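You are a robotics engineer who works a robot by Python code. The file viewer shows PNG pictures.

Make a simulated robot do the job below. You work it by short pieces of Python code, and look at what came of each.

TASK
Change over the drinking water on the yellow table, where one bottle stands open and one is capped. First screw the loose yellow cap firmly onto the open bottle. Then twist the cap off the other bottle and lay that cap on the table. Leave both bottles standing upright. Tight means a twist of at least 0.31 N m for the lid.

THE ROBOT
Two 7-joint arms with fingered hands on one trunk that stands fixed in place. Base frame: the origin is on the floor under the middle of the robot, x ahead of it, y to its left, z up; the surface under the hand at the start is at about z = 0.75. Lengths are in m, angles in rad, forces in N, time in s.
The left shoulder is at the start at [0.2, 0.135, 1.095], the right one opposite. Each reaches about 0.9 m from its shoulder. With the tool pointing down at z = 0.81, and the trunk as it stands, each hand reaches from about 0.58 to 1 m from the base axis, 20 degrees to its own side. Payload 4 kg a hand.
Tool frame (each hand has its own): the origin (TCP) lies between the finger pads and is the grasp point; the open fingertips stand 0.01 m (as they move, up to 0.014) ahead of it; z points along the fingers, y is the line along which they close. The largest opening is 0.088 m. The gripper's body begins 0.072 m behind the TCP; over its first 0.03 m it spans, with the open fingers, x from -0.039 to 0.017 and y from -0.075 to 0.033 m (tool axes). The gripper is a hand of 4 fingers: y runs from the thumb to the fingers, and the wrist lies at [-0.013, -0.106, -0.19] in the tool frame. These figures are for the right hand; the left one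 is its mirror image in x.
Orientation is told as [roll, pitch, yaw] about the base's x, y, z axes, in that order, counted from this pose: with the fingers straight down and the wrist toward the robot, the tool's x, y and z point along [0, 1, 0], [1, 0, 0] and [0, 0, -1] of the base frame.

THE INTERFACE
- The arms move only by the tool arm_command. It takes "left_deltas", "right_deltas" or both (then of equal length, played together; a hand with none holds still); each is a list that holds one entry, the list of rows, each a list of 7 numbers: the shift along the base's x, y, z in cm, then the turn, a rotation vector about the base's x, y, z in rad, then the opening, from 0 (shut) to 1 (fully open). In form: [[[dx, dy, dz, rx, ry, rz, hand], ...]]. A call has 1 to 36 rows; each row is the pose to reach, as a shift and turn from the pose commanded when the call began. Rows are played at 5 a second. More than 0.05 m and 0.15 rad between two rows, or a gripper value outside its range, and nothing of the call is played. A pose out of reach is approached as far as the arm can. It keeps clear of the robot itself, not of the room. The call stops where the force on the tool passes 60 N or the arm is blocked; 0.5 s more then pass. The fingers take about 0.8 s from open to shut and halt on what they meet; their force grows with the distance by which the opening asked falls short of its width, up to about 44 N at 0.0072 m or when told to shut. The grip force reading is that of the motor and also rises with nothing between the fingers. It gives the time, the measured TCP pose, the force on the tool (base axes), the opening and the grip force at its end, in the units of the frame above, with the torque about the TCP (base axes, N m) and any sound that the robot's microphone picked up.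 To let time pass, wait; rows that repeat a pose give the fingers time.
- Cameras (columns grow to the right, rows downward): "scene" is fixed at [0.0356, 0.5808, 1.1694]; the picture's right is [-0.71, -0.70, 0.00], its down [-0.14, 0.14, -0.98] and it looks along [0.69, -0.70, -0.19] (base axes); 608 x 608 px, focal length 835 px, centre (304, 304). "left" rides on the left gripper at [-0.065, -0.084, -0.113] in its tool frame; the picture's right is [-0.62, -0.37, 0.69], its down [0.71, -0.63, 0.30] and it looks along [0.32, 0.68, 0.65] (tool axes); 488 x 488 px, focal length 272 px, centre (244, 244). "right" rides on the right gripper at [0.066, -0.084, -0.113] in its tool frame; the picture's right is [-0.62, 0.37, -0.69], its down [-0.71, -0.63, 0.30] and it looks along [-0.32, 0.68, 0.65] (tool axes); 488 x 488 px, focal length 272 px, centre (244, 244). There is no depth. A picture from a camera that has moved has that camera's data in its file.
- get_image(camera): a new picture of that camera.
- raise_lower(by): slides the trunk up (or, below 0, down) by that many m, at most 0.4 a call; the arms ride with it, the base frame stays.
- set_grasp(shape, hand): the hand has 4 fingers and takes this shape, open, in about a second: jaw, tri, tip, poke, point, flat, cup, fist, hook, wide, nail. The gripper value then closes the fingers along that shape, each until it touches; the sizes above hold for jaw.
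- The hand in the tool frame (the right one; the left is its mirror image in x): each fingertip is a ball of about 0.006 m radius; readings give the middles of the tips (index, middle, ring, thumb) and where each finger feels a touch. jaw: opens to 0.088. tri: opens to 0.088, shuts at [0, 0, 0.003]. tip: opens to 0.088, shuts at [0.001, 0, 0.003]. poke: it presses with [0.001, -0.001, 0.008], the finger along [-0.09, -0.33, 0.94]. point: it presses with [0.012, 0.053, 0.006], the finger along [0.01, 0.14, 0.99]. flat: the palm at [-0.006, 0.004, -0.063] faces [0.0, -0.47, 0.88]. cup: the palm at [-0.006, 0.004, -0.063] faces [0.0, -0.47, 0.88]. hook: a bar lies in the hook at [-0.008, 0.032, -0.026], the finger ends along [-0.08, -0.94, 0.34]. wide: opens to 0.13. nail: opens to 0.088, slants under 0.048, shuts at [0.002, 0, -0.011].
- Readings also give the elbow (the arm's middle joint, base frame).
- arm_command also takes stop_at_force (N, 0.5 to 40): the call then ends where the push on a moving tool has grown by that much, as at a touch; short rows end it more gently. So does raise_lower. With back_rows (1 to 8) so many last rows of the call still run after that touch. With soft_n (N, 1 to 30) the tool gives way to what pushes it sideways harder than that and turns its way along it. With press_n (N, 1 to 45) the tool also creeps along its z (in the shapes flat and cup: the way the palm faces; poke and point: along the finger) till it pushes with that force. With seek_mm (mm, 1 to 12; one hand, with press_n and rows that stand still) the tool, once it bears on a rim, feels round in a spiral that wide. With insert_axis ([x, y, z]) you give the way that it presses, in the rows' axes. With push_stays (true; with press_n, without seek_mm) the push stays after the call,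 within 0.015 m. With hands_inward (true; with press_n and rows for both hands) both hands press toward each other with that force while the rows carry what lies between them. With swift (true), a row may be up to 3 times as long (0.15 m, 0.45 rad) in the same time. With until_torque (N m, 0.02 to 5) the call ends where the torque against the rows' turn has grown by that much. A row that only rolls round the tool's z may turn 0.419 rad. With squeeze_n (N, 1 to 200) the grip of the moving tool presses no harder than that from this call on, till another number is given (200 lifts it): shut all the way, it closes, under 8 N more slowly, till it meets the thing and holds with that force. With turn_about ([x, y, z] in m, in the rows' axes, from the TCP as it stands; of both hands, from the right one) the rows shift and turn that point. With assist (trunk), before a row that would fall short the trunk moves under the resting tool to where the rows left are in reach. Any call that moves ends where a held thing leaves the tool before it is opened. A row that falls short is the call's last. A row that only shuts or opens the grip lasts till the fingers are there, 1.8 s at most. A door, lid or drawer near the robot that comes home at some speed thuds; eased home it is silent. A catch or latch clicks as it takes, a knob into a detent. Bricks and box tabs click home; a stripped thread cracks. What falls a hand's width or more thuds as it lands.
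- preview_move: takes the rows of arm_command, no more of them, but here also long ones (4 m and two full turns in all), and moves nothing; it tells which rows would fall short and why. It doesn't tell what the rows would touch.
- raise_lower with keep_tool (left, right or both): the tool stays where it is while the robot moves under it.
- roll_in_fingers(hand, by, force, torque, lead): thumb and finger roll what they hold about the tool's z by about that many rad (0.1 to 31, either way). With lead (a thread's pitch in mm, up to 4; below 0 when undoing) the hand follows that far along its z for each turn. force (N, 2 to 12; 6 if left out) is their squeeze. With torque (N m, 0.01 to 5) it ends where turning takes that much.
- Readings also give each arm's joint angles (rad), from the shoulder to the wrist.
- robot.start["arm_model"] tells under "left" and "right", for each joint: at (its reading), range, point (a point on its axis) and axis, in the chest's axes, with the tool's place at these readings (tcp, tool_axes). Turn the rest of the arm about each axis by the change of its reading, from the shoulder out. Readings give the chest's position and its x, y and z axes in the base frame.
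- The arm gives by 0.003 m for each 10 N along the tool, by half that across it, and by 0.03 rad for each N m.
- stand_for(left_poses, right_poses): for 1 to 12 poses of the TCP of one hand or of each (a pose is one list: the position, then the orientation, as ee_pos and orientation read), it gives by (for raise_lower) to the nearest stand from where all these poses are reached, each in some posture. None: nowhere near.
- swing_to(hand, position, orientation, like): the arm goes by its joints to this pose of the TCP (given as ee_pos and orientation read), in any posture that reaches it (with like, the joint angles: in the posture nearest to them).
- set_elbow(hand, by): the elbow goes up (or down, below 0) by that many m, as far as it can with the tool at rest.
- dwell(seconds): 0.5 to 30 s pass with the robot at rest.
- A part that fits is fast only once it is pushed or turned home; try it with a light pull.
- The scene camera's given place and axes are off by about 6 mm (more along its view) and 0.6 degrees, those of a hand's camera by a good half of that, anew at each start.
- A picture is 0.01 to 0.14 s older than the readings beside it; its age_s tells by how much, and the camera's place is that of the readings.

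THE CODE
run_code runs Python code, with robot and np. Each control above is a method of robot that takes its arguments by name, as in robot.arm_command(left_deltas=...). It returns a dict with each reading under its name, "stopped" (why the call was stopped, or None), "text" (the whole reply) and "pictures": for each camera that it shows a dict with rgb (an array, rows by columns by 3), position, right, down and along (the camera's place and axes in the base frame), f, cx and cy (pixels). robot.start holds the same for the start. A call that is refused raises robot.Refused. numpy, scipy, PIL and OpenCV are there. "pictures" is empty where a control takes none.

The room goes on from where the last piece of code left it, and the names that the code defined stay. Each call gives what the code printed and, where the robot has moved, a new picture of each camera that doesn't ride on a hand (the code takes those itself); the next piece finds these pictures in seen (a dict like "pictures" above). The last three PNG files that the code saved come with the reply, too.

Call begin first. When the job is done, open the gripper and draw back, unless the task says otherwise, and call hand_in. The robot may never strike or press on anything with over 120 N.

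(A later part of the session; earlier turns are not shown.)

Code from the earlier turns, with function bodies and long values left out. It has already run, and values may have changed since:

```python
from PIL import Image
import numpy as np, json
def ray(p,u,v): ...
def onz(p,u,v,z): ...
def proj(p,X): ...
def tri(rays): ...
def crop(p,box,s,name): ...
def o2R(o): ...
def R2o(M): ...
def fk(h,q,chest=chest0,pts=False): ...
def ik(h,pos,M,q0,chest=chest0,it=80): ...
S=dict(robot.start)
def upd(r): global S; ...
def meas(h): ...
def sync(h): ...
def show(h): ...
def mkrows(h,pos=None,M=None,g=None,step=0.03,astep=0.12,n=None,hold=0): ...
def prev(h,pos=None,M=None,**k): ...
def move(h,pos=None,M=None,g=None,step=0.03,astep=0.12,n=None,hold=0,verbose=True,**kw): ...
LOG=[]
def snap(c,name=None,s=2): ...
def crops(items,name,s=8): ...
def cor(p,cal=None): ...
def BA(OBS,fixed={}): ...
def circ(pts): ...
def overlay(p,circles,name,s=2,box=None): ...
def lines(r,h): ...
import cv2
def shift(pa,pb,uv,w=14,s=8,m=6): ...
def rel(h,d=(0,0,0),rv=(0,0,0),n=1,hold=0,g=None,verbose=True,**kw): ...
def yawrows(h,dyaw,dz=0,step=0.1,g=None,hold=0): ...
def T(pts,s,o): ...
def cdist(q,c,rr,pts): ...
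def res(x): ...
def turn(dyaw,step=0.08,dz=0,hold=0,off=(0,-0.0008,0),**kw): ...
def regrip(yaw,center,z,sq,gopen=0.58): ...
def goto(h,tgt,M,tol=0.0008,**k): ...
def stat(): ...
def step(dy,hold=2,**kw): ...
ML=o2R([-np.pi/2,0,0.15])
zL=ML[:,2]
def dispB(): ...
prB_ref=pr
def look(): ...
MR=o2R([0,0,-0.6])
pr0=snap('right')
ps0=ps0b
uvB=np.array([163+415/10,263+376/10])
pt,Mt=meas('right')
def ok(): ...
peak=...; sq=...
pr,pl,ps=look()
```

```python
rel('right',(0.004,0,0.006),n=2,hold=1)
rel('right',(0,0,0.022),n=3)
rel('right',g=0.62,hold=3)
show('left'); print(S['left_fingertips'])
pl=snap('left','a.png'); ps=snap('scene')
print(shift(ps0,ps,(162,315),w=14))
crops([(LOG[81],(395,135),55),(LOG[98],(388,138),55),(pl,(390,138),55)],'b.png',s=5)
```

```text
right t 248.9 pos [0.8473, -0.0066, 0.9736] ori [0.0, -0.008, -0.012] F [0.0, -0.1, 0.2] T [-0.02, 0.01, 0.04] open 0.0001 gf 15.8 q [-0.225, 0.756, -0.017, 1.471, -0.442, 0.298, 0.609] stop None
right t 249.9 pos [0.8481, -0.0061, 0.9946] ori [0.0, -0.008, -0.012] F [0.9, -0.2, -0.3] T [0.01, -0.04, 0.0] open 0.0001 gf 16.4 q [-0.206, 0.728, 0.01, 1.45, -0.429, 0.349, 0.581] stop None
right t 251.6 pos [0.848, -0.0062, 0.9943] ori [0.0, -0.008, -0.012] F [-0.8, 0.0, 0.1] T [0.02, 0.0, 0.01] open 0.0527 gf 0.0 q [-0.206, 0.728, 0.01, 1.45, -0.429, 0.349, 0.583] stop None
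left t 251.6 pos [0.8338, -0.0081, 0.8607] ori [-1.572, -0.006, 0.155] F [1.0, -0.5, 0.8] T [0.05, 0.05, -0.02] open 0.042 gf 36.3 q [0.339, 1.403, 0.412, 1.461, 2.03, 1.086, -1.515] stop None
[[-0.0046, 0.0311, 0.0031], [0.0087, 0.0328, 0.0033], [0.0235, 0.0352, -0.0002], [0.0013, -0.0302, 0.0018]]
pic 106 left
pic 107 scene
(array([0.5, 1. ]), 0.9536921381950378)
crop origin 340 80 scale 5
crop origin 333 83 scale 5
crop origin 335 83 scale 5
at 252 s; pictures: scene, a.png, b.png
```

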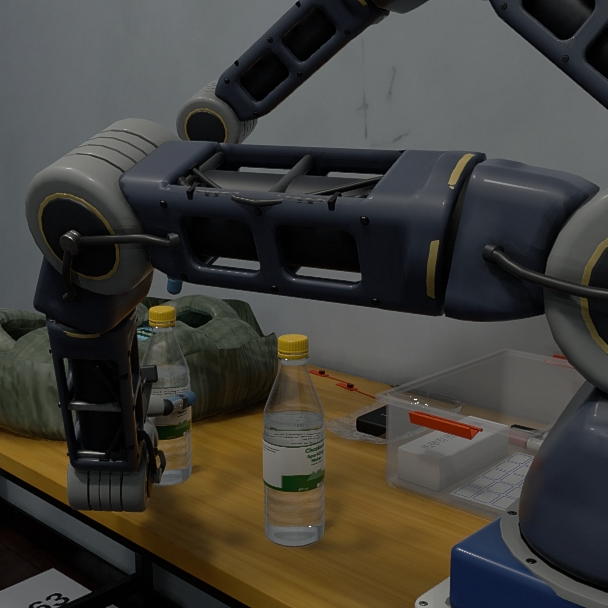

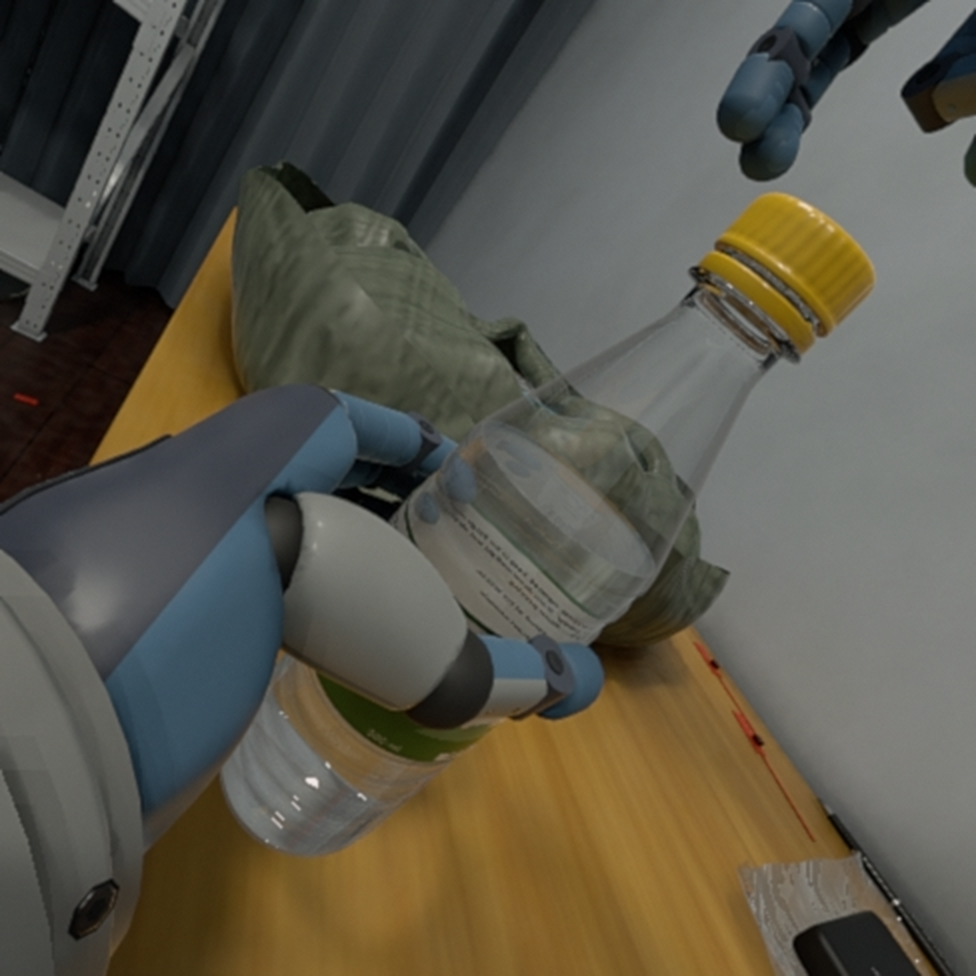

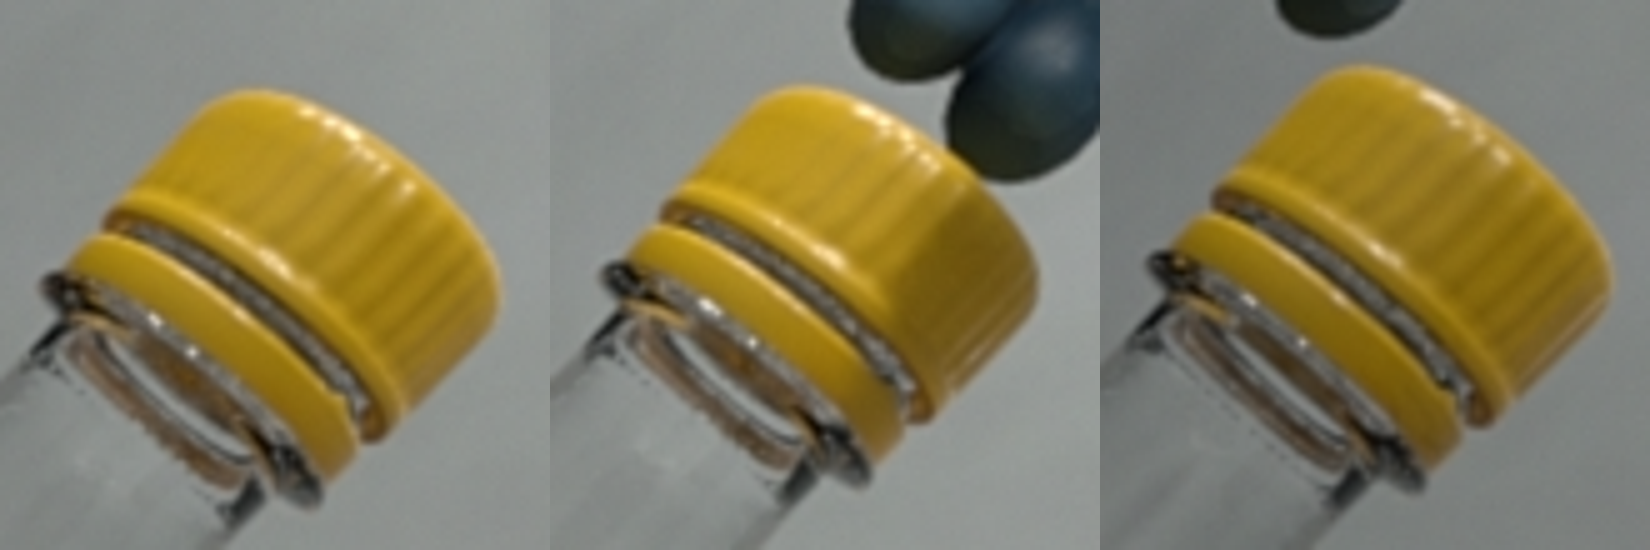

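```python
rel('left',g=0.0,hold=3,squeeze_n=10,verbose=False)
rel('left',g=0.0,hold=3,squeeze_n=2,verbose=False)
rel('left',g=0.74,hold=3,verbose=False)
rel('left',g=0.92,hold=3)
sync('right'); MR=o2R([0,0,-0.6])
move('right',np.r_[0.837,-0.005,0.995],MR,astep=0.08,hold=3)
pr1=snap('right'); ps1=snap('scene')
s1,c1=shift(ps0,ps1,(162,315),w=14); s2,c2=shift(pr0,pr1,uvB-[5,0],w=28,m=14); print(s1,c1,s2,c2)
uvB=uvB+s2; pr0=pr1; ps0=ps1
XB=onz(cor(pr0),*uvB,0.9668); print(XB)
crops([(pr0,uvB,35)],'a.png',s=10)
pl=snap('left','b.png')
```

```text
left t 256.9 pos [0.8338, -0.0079, 0.8605] ori [-1.571, -0.008, 0.157] F [1.4, -1.1, -1.0] T [0.02, -0.02, 0.01] open 0.0806 gf 0.1 q [0.339, 1.403, 0.412, 1.461, 2.03, 1.087, -1.517] stop None
right t 259.2 pos [0.836, -0.0047, 0.9959] ori [-0.004, -0.005, -0.601] F [-0.1, -0.4, -0.3] T [0.02, -0.02, -0.01] open 0.0527 gf 0.0 q [-0.56, 0.806, -0.405, 1.36, -0.377, 0.642, 1.194] stop None
pic 108 right
pic 109 scene
[-2.25   0.125] 0.9868348240852356 [-4.125 -5.   ] 0.9796240925788879
[ 0.8397 -0.0048  0.9668]
crop origin 165 261 scale 10
pic 110 left
at 259 s; pictures: scene, a.png, b.png
```

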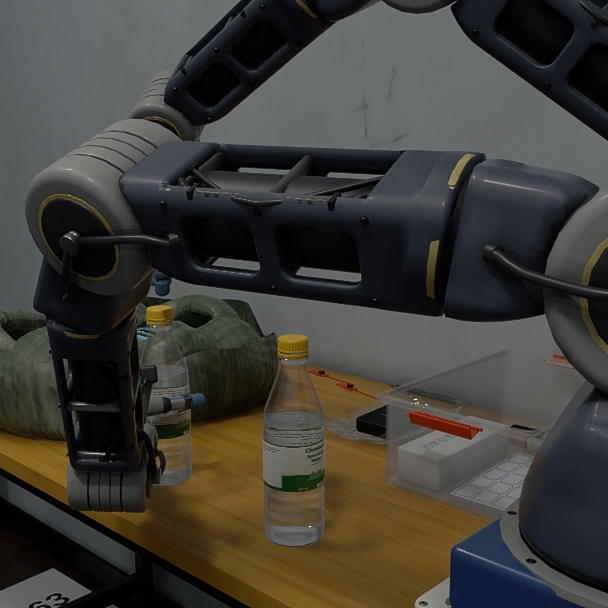

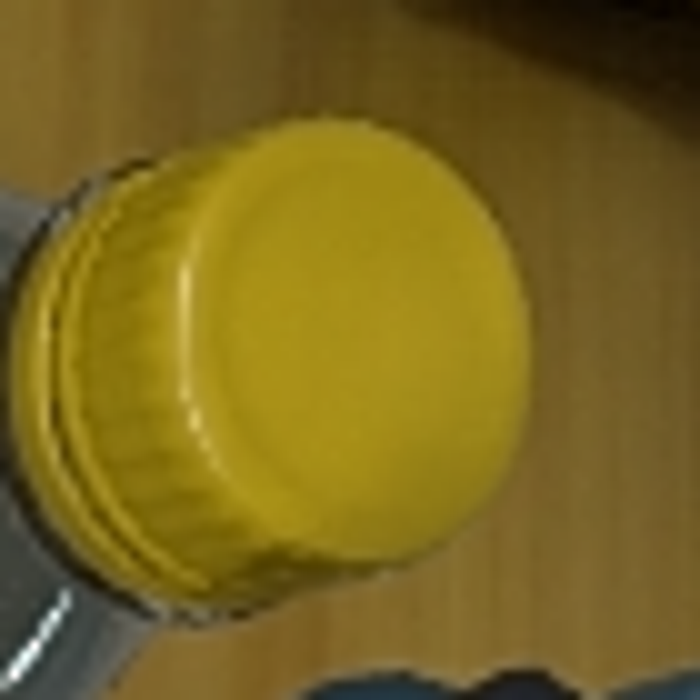

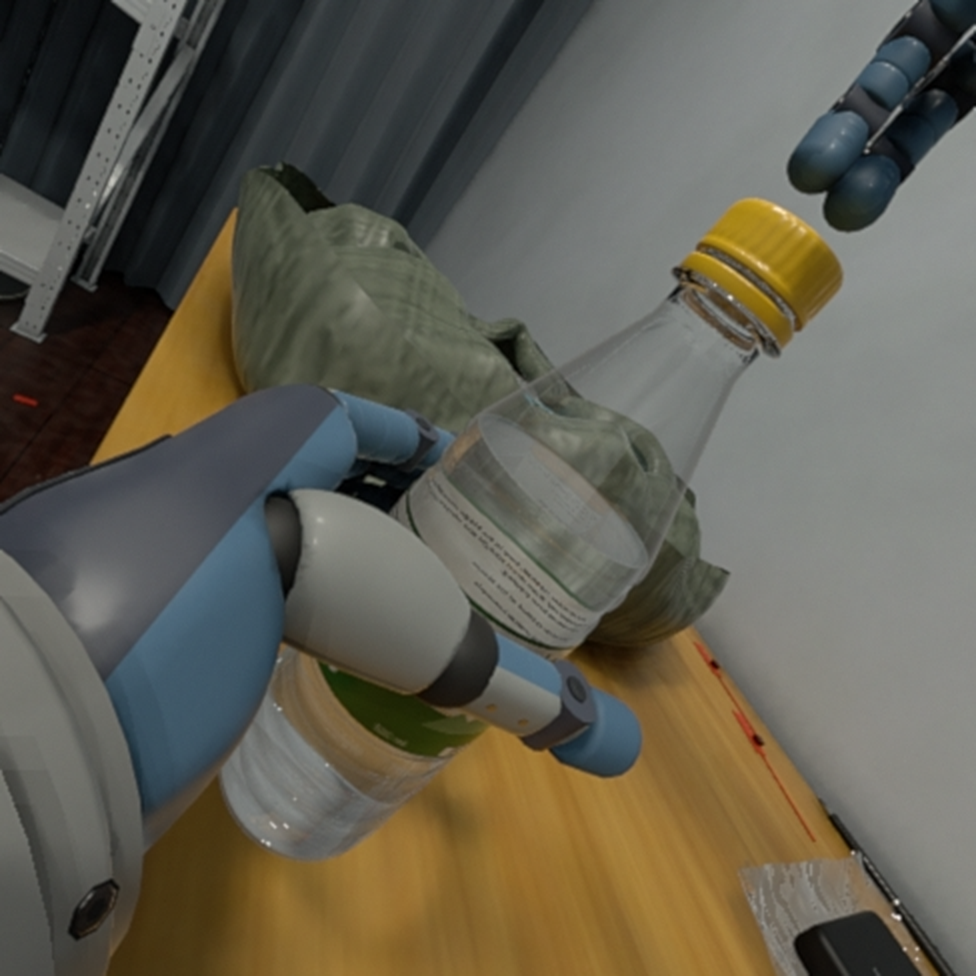

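```python
CB=XB[:2].copy(); gB=np.r_[CB,0.860]
goto('left',gB+0.0005*zL,ML,step=0.004,stop_at_force=2.5,tol=0.001)
rel('left',g=0.83,hold=2,verbose=False)
r=rel('left',g=0.0,squeeze_n=4,hold=6); print(S['left_fingertips'],S['left_touch'])
r=rel('left',g=0.0,squeeze_n=14,hold=4,verbose=False)
r=rel('left',(0,0,-0.002),n=2,hold=2,verbose=False)
r=rel('left',g=0.0,squeeze_n=30,hold=6,verbose=False)
r=rel('left',(0,0,-0.002),n=2,hold=4)
d=dispB()
goto('right',np.r_[CB+d[:2]+[-0.0003,0.0],0.9632],MR,step=0.006,stop_at_force=3)
pr=snap('right'); print(shift(prB_ref,pr,(226,294),w=32,m=8))
crops([(prB_ref,(225,292),45),(pr,(225,292),45)],'a.png',s=7)
```

```text
left t 260.2 pos [0.8402, -0.0057, 0.8596] ori [-1.571, 0.002, 0.146] F [0.8, -1.1, -0.2] T [0.01, 0.04, 0.03] open 0.0798 gf 0.1 q [0.335, 1.41, 0.407, 1.428, 2.009, 1.073, -1.475] stop None
left t 268.3 pos [0.8403, -0.006, 0.8596] ori [-1.571, 0.002, 0.148] F [0.2, 0.1, 0.7] T [0.0, -0.01, 0.01] open 0.0564 gf 3.9 q [0.335, 1.41, 0.407, 1.428, 2.009, 1.073, -1.477] stop None
[[-0.0051, 0.033, 0.0032], [0.0091, 0.0332, 0.0033], [0.023, 0.0347, 0.0003], [-0.0003, -0.0368, 0.0011]] [[-0.0052, 0.0286, 0.0006], [0.0086, 0.0294, 0.0026], None, [-0.0005, -0.0328, -0.0034]]
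left t 273.1 pos [0.8404, -0.0073, 0.8591] ori [-1.575, -0.002, 0.145] F [-1.1, -1.3, 5.5] T [0.02, -0.02, 0.01] open 0.0468 gf 29.9 q [0.332, 1.417, 0.407, 1.421, 2.009, 1.077, -1.477] stop None
pic 111 right
pic 112 scene
scene shift [-0.625  0.125] 0.9973343014717102 right shift [-0.75  0.  ] 0.9932754635810852 disp [-0.0001  0.0007  0.    ]
right t 275.0 pos [0.8397, -0.0041, 0.9638] ori [-0.002, 0.006, -0.599] F [-0.4, -0.8, 0.8] T [-0.01, -0.06, 0.02] open 0.0527 gf 0.0 q [-0.555, 0.864, -0.405, 1.358, -0.37, 0.595, 1.215] stop None
pic 113 right
(array([-0.125, -0.875]), 0.9875689148902893)
crop origin 180 247 scale 7
crop origin 180 247 scale 7
at 275 s; pictures: scene, a.png
```

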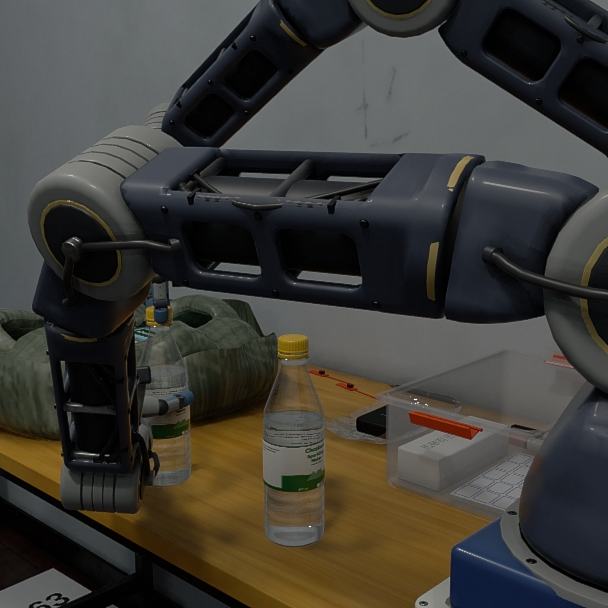

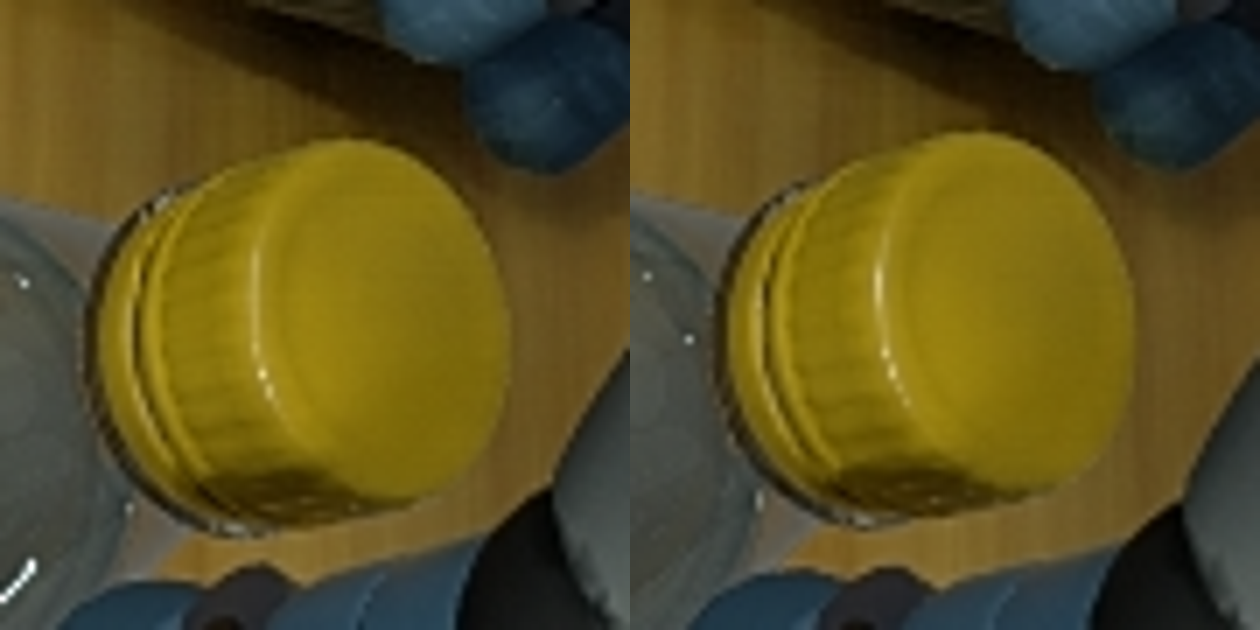

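```python
rel('right',g=0.0,hold=6,squeeze_n=14,verbose=False); stat()
rel('right',g=0.0,hold=3,squeeze_n=20,verbose=False); stat()
for i in range(9):
    if not ok(): break
    step(0.06,hold=1)
    tq=-(S['right_torque'][2]-S['left_torque'][2])/2
    if tq>0.27: break
pr,pl,ps=look()
```

```text
yaw -0.600 pos [0.8395, -0.004, 0.9636] F [-0.8, 0.0, 0.0] Tz -0.07 | LTz 0.05 LF [-0.4, 0.5, 6.0] op 0.0235 gf 14.1 tips [[0.0082, 0.0167, 0.0031], [-0.0071, 0.0169, 0.0036], [-0.0002, -0.0198, 0.0027]] None []
yaw -0.600 pos [0.8395, -0.0042, 0.9634] F [-0.4, 0.5, 0.3] Tz -0.02 | LTz 0.0 LF [0.0, -0.3, 5.9] op 0.0228 gf 13.9 tips [[0.0082, 0.0167, 0.0031], [-0.007, 0.0173, 0.0032], [0.0003, -0.0198, 0.0021]] None []
yaw -0.541 pos [0.8397, -0.0054, 0.9631] F [-1.0, -0.1, -0.3] Tz -0.03 | LTz 0.05 LF [0.4, -1.1, 6.3] op 0.0228 gf 14.9 tips [[0.0082, 0.0167, 0.0031], [-0.007, 0.0164, 0.0029], [0.0018, -0.0205, 0.0022]] None []
yaw -0.487 pos [0.8395, -0.0051, 0.9632] F [0.0, -0.4, -0.1] Tz -0.09 | LTz 0.08 LF [-0.4, -0.3, 6.7] op 0.0225 gf 20.4 tips [[0.0081, 0.0179, 0.0037], [-0.0082, 0.0164, 0.003], [0.0011, -0.0196, 0.0017]] None []
yaw -0.428 pos [0.8393, -0.0053, 0.9633] F [1.4, -0.7, 0.5] Tz -0.22 | LTz 0.16 LF [-0.8, -1.1, 5.3] op 0.0215 gf 20.1 tips [[0.0081, 0.0179, 0.0037], [-0.0083, 0.0146, 0.0026], [0.0014, -0.0193, 0.0013]] None []
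yaw -0.372 pos [0.8389, -0.0051, 0.963] F [0.8, -0.2, 1.2] Tz -0.2 | LTz 0.21 LF [-1.6, 0.9, 6.3] op 0.0218 gf 20.1 tips [[0.0064, 0.0179, 0.0034], [-0.0072, 0.0147, 0.0029], [0.0014, -0.0193, 0.0013]] None []
yaw -0.310 pos [0.8385, -0.0051, 0.9631] F [1.6, -1.2, -1.1] Tz -0.3 | LTz 0.36 LF [-0.7, 0.2, 6.1] op 0.0213 gf 20.1 tips [[0.0064, 0.0179, 0.0034], [-0.0072, 0.0147, 0.0029], [0.0014, -0.0193, 0.0013]] None []
pic 114 right
pic 115 left
pic 116 scene
crop origin 338 75 scale 6
crop origin 133 282 scale 7
crop origin 170 245 scale 7
at 284 s; pictures: scene, a.png, b.png
```

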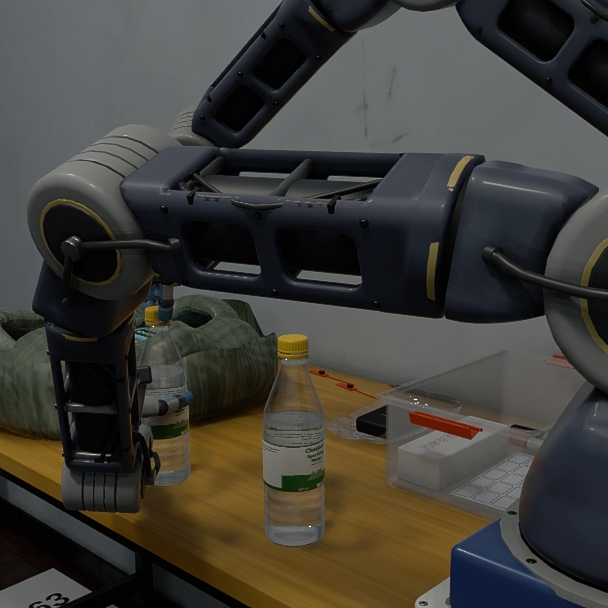

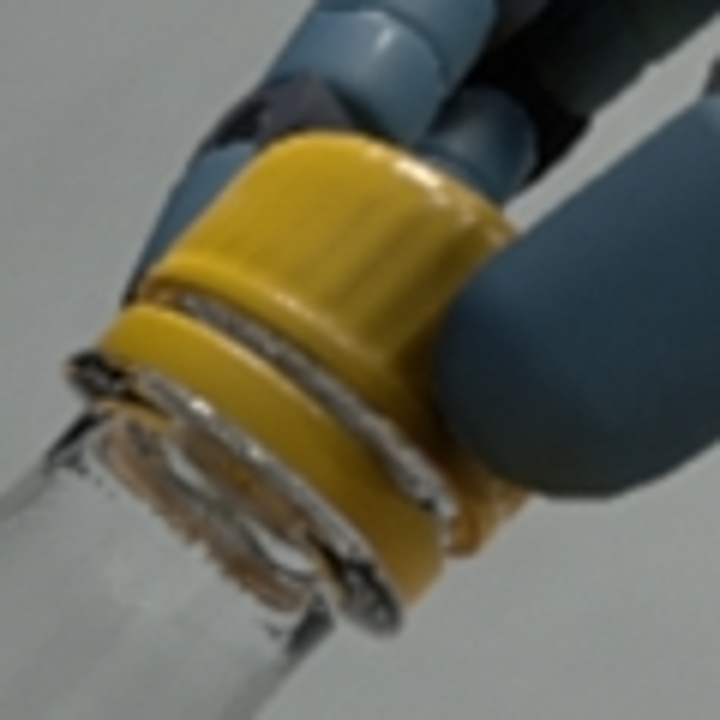

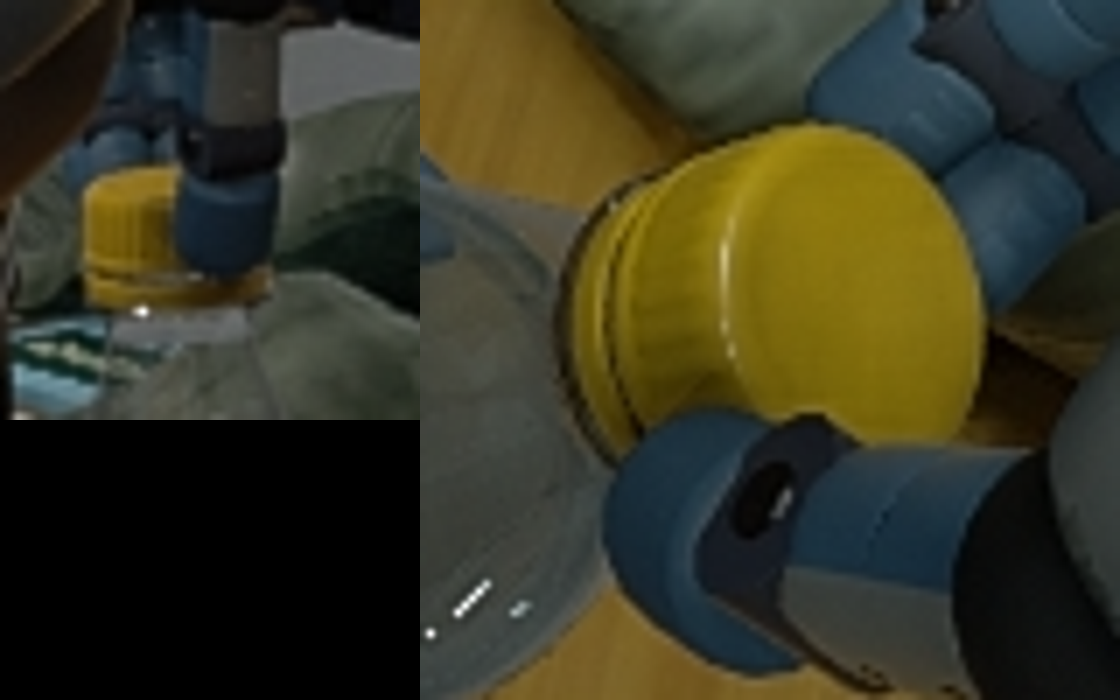

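```python
step(-0.27,hold=1)
rel('right',g=0.60,hold=3,verbose=False)
CBn=CB+d[:2]
goto('right',np.r_[CBn+[-0.0003,0.0003],0.9608],MR,step=0.003,astep=0.05,tol=0.0007)
pr=snap('right'); print(shift(prB_ref,pr,(226,294),w=32,m=10))
# expected picture shift for the lower height alone
pt,Mt=prB_ref['tcp']; q=cor(prB_ref); c0=np.array([0.8405,-0.0104,0.9665])
print('expected',proj(q,c0+[0,0,pt[2]-pr['tcp'][0][2]])-proj(q,c0),'per mm tool x',proj(q,c0+0.001*Mt[:,0])-proj(q,c0),'per mm tool y',proj(q,c0+0.001*Mt[:,1])-proj(q,c0))
crops([(prB_ref,(225,292),45),(pr,(225,292),45)],'a.png',s=7)
```

```text
yaw -0.575 pos [0.8399, -0.0042, 0.9634] F [1.4, 0.3, -0.8] Tz -0.12 | LTz 0.13 LF [-0.5, -0.4, 6.4] op 0.0214 gf 19.9 tips [[0.0069, 0.0172, 0.0028], [-0.0068, 0.0169, 0.0023], [-0.0023, -0.0192, 0.0021]] None []
right t 292.5 pos [0.8384, -0.0027, 0.9599] ori [-0.005, -0.001, -0.594] F [0.7, 1.1, 0.6] T [-0.05, 0.01, -0.01] open 0.0529 gf 0.0 q [-0.569, 0.871, -0.421, 1.363, -0.368, 0.583, 1.216] stop None
pic 117 right
(array([ 2.875, -2.5  ]), 0.9738163948059082)
expected [ 3.5034 -0.9202] per mm tool x [-1.0827 -1.1261] per mm tool y [ 0.6728 -1.295 ]
crop origin 180 247 scale 7
crop origin 180 247 scale 7
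at 293 s; pictures: scene, a.png
```

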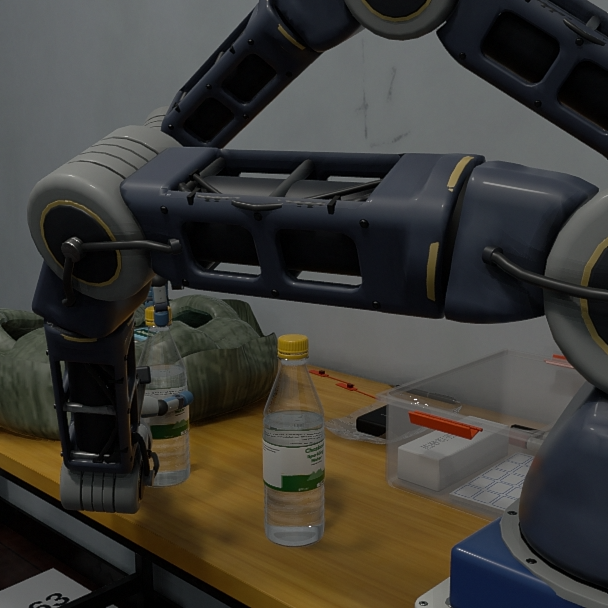

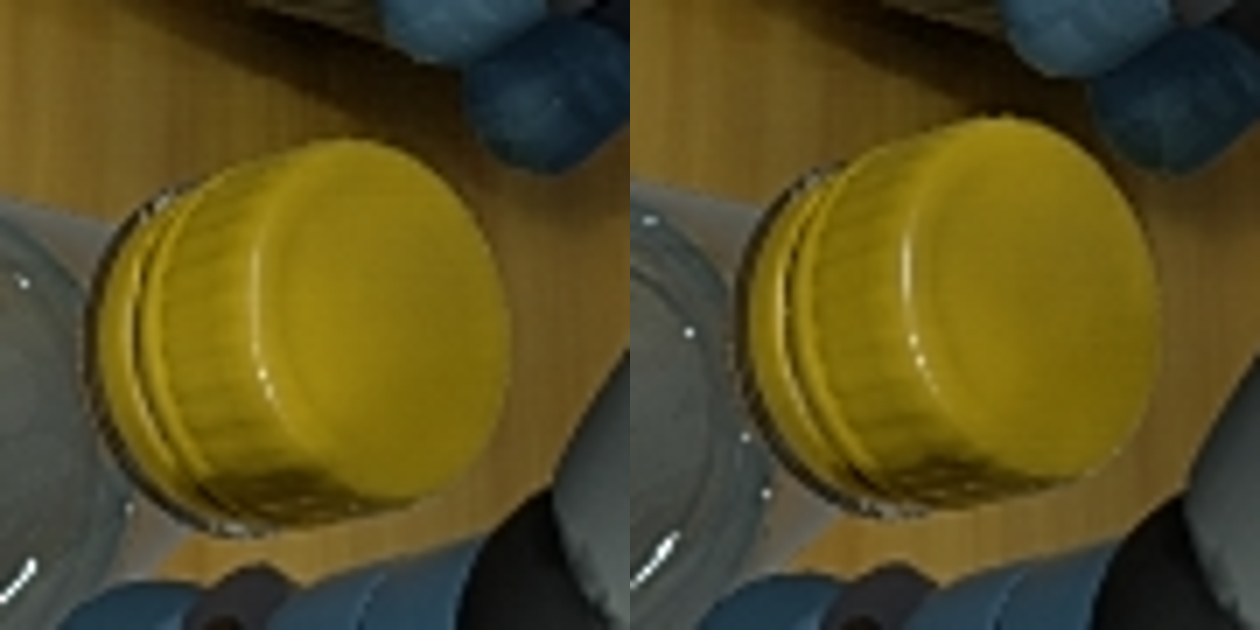

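```python
pt,Mt=meas('right')
rel('right',Mt@np.array([0.0011,0.0003,-0.0004]),n=1,hold=2,verbose=False)
rel('right',g=0.0,hold=6,squeeze_n=14,verbose=False); stat()
rel('right',g=0.0,hold=5,squeeze_n=26,verbose=False); stat(); print(S['right_touch'])
pr,pl,ps=look()
```

```text
yaw -0.594 pos [0.84, -0.0025, 0.9609] F [0.1, -0.9, -0.5] Tz -0.02 | LTz 0.01 LF [0.0, 0.0, 5.1] op 0.0238 gf 10.0 tips [[0.0075, 0.0172, 0.0035], [-0.007, 0.0166, 0.0037], [0.0007, -0.0215, 0.0028]] None []
yaw -0.594 pos [0.8401, -0.0024, 0.961] F [1.1, -0.6, -0.5] Tz 0.0 | LTz 0.03 LF [-0.4, 0.0, 5.9] op 0.0205 gf 18.4 tips [[0.0065, 0.0161, 0.0043], [-0.0091, 0.0177, 0.0036], [0.0006, -0.0198, 0.003]] None []
[[0.0059, 0.0128, 0.0043], [-0.0066, 0.0134, 0.0043], None, [-0.0002, -0.0166, 0.0029]]
pic 118 right
pic 119 left
pic 120 scene
crop origin 338 75 scale 6
crop origin 133 282 scale 7
crop origin 170 245 scale 7
at 298 s; pictures: scene, a.png, b.png
```

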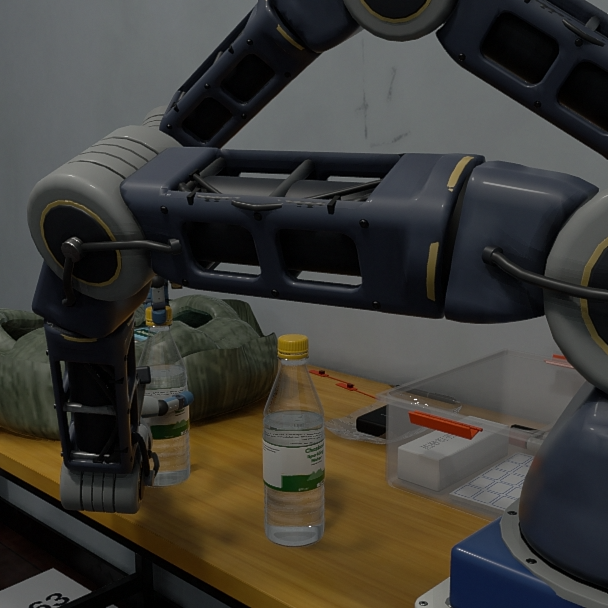

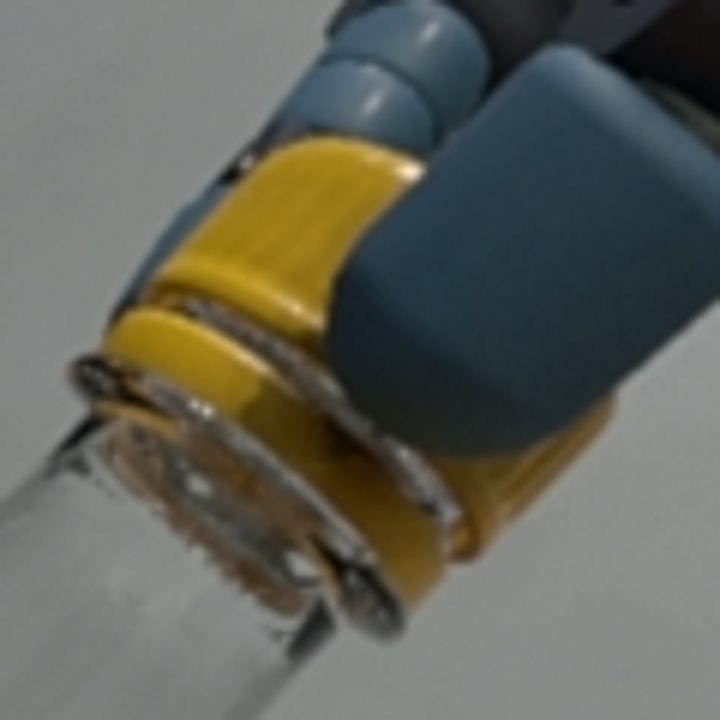

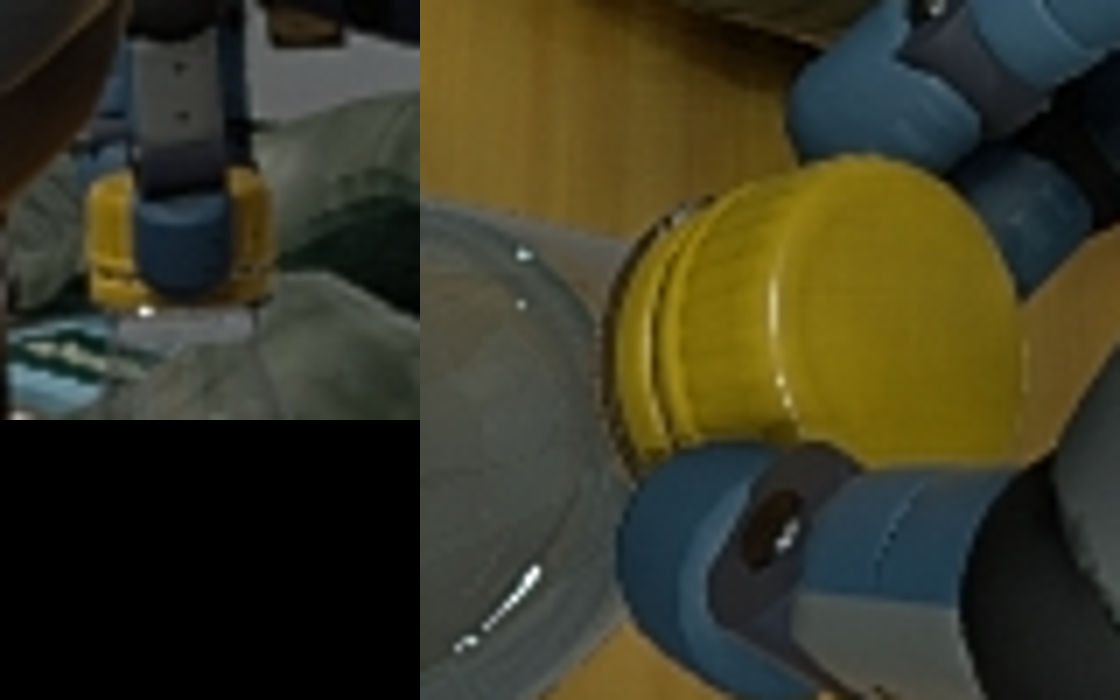

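```python
upd(robot.arm_command(right_deltas=[yawrows('right',0.18,step=0.06,hold=1)],squeeze_n=32)); stat()
if ok():
    upd(robot.arm_command(right_deltas=[yawrows('right',0.06,step=0.03,hold=1)],squeeze_n=44)); stat()
if ok():
    upd(robot.arm_command(right_deltas=[yawrows('right',0.45,step=0.09)])); stat(); print(S['right_touch'])
    tq=-(S['right_torque'][2]-S['left_torque'][2])/2
    if tq<0.35 and not S['stopped']:
        rel('right',g=0.0,hold=1,squeeze_n=20,verbose=False); stat()
    elif tq>0.5 and not S['stopped']:
        upd(robot.arm_command(right_deltas=[yawrows('right',-0.15,step=0.15)])); stat()
sync('right')
pr,pl,ps=look()
```

```text
yaw -0.420 pos [0.8396, -0.0028, 0.9613] F [1.5, 1.5, -0.4] Tz -0.16 | LTz 0.15 LF [-1.4, -1.7, 5.4] op 0.0171 gf 31.7 tips [[0.0099, 0.0153, 0.0031], [-0.0118, 0.0151, 0.0025], [0.0032, -0.019, 0.0024]] None []
yaw -0.367 pos [0.8402, -0.0037, 0.9606] F [1.2, 1.2, 0.1] Tz -0.19 | LTz 0.21 LF [-0.9, -1.4, 6.1] op 0.0153 gf 44.4 tips [[0.0079, 0.0148, 0.0036], [-0.0088, 0.0148, 0.0029], [0.0044, -0.0181, 0.0023]] None []
yaw 0.076 pos [0.8404, -0.0037, 0.961] F [2.3, -1.3, 0.4] Tz -0.52 | LTz 0.5 LF [-1.7, -0.5, 6.2] op 0.0155 gf 43.8 tips [[0.0069, 0.0159, 0.0044], [-0.0089, 0.0118, 0.0021], [0.0102, -0.018, 0.002]] None []
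[[0.0072, 0.0142, 0.0042], [-0.007, 0.0103, 0.0028], None, [0.0091, -0.0151, 0.0004]]
yaw -0.067 pos [0.8416, -0.0025, 0.9613] F [0.8, -1.1, 0.1] Tz -0.27 | LTz 0.3 LF [-0.4, 1.2, 6.4] op 0.0149 gf 43.9 tips [[0.0076, 0.0166, 0.0042], [-0.0096, 0.013, 0.0032], [0.0085, -0.0177, 0.0015]] None []
pic 121 right
pic 122 left
pic 123 scene
crop origin 338 75 scale 6
crop origin 133 282 scale 7
crop origin 170 245 scale 7
at 302 s; pictures: scene, a.png, b.png
```

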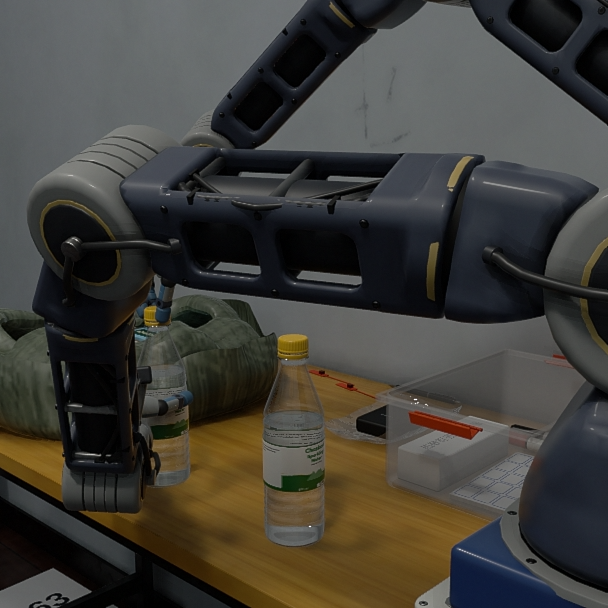

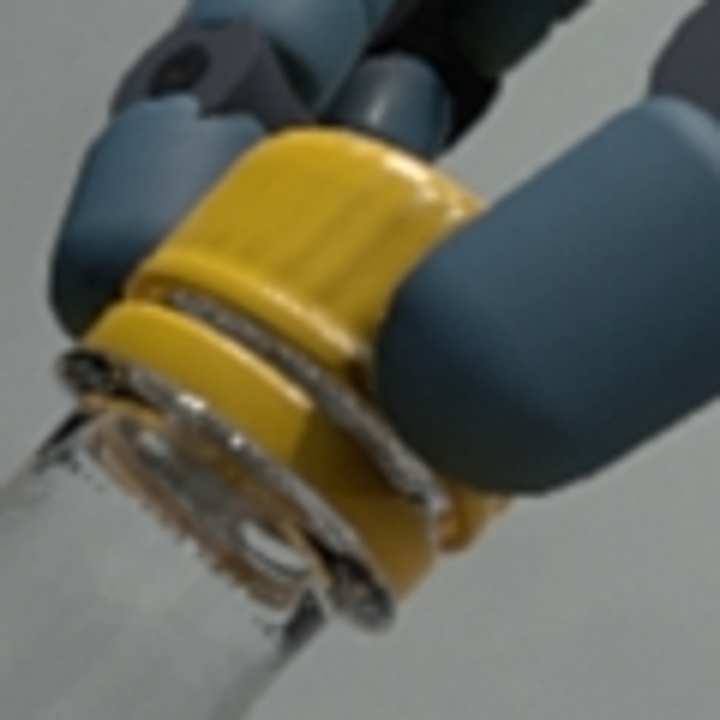

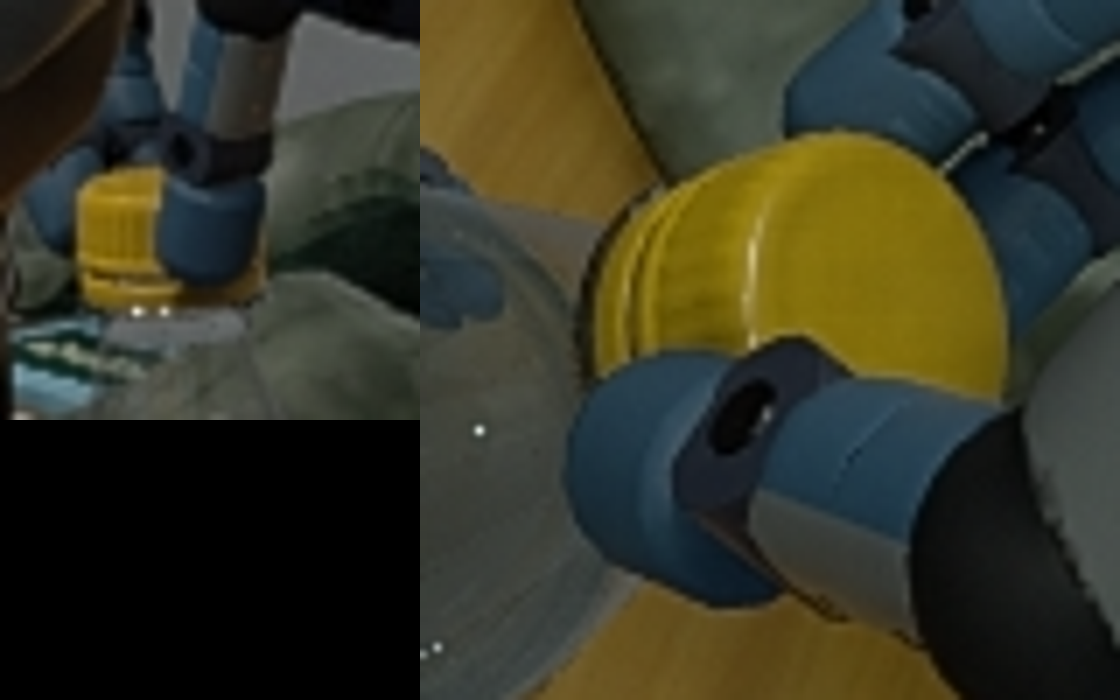

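```python
upd(robot.arm_command(right_deltas=[yawrows('right',-0.2,step=0.05,hold=1)],squeeze_n=20)); stat()
rel('right',g=0.0,hold=2,squeeze_n=8,verbose=False); stat()
rel('right',g=0.62,hold=3,verbose=False); stat()
rel('right',(0,0,0.05),n=5)
pl=snap('left')
def enh(p,uv,w=50,s=6):
    u,v=uv; a=p['rgb'].astype(np.float32)
    M=cv2.getRotationMatrix2D((u,v),42,s); M[:,2]+=np.array([w*s-u,w*s*0.7-v])
    b=cv2.warpAffine(a,M,(2*w*s,int(1.4*w*s)),flags=cv2.INTER_CUBIC)
    g=b[...,0]; hp=g-cv2.GaussianBlur(g,(0,0),14)
    return np.clip(b+3*hp[...,None],0,255).astype(np.uint8)
ims=[enh(LOG[81],(396,137)),enh(LOG[91],(395,131)),enh(LOG[110],(381,136)),enh(pl,(393,135))]
Image.fromarray(np.vstack([np.hstack(ims[:2]),np.hstack(ims[2:])])).save('a.png')
```

```text
yaw -0.263 pos [0.8416, -0.0049, 0.9621] F [3.4, -1.6, -0.1] Tz 0.01 | LTz 0.0 LF [-3.5, 2.5, 7.2] op 0.0169 gf 20.0 tips [[0.0098, 0.0151, 0.0026], [-0.0061, 0.0112, 0.0018], [-0.0137, -0.01, -0.002]] None []
yaw -0.256 pos [0.8413, -0.0063, 0.9639] F [2.0, -4.7, 3.0] Tz 0.01 | LTz -0.05 LF [-1.8, 7.4, 8.4] op 0.0094 gf 8.1 tips [[0.009, 0.014, 0.0041], [-0.0082, 0.0031, 0.0009], [-0.0078, -0.0079, -0.0001]] None []
yaw -0.257 pos [0.8412, -0.0064, 0.9639] F [0.2, -0.4, 0.6] Tz -0.04 | LTz -0.01 LF [-0.4, -1.3, 5.7] op 0.0548 gf 0.1 tips [[0.0073, 0.0328, 0.0023], [-0.0068, 0.0322, 0.0042], [-0.0005, -0.0339, 0.0034]] None []
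right t 307.7 pos [0.8393, -0.0036, 1.0113] ori [-0.002, -0.001, -0.257] F [-0.6, 0.5, -0.2] T [0.0, 0.05, 0.02] open 0.0548 gf 0.1 q [-0.407, 0.717, -0.222, 1.435, -0.387, 0.463, 0.84] stop None
pic 124 left
at 308 s; pictures: scene, a.png
```

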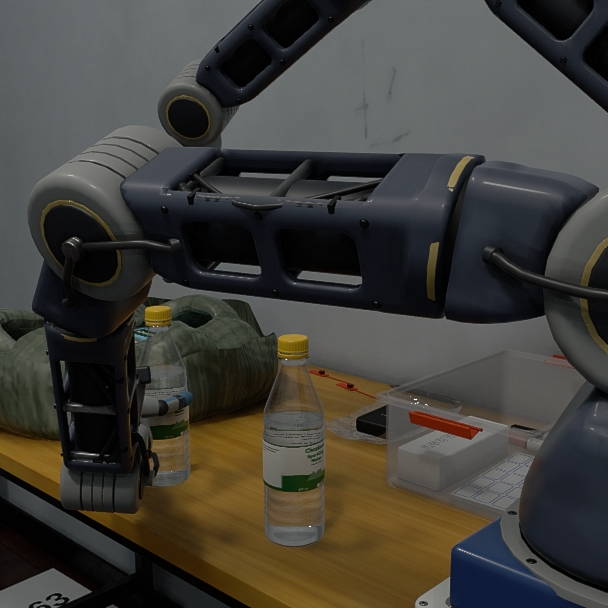

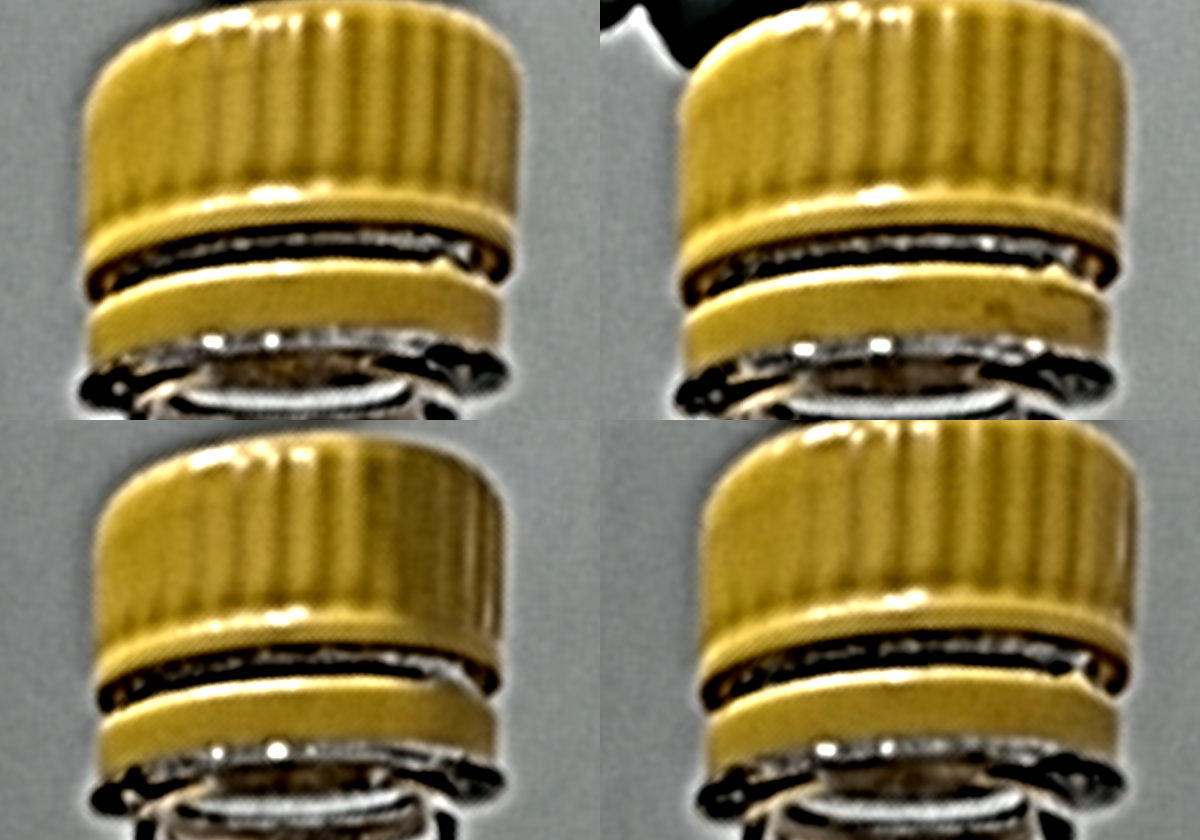

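```python
rel('left',(0,0,-0.0015),n=2,hold=3)
MR=o2R([0,0,-0.6])
goto('right',np.array([0.8395,-0.0035,0.985]),MR,step=0.01,astep=0.08,tol=0.002)
goto('right',np.array([0.8390,-0.0035,0.9608]),MR,step=0.005,tol=0.0008,stop_at_force=3)
J=np.array([[-1.0827,0.6728],[-1.1261,-1.295]])
def capoff(verbose=True):
    pr=snap('right'); s_,c=shift(prB_ref,pr,(226,294),w=32,m=12)
    ex=np.array([3.5034,-0.9202])/0.003*(0.9629-pr['tcp'][0][2])
    o=np.linalg.solve(J,s_-ex); print('cap offset from ref, mm',o,c); return o,pr
o,pr=capoff()
want=np.array([1.8,0.5])
if np.abs(o-want).max()>0.6:
    pt,Mt=meas('right'); rel('right',Mt@np.r_[(o-want)*0.001,0],n=1,hold=3); o,pr=capoff()
crops([(LOG[117],(225,292),45),(pr,(225,292),45)],'a.png',s=7)
```

```text
left t 308.8 pos [0.8412, -0.0077, 0.8574] ori [-1.577, -0.002, 0.148] F [-0.5, 0.2, 9.0] T [0.05, -0.02, 0.0] open 0.0444 gf 30.2 q [0.332, 1.419, 0.407, 1.417, 2.007, 1.079, -1.477] stop None
right t 312.1 pos [0.8382, -0.0038, 0.9846] ori [0.0, 0.002, -0.598] F [-0.9, -0.2, 0.5] T [0.04, 0.01, 0.0] open 0.0548 gf 0.0 q [-0.564, 0.833, -0.417, 1.354, -0.353, 0.621, 1.185] stop None
right t 316.4 pos [0.84, -0.0023, 0.9603] ori [-0.001, 0.001, -0.598] F [-0.2, 0.4, 1.1] T [0.0, -0.02, 0.0] open 0.0548 gf 0.0 q [-0.569, 0.874, -0.424, 1.36, -0.351, 0.583, 1.208] stop None
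pic 125 right
cap offset from ref, mm [ 0.8373 -0.3787] 0.9892033934593201
right t 317.3 pos [0.8381, -0.0045, 0.9586] ori [-0.001, 0.001, -0.598] F [-0.2, -0.9, 0.3] T [0.02, -0.04, 0.0] open 0.0548 gf 0.0 q [-0.571, 0.873, -0.428, 1.368, -0.353, 0.578, 1.211] stop None
pic 126 right
cap offset from ref, mm [ 2.2274 -0.3492] 0.9708450436592102
crop origin 180 247 scale 7
crop origin 180 247 scale 7
at 317 s; pictures: scene, a.png
```

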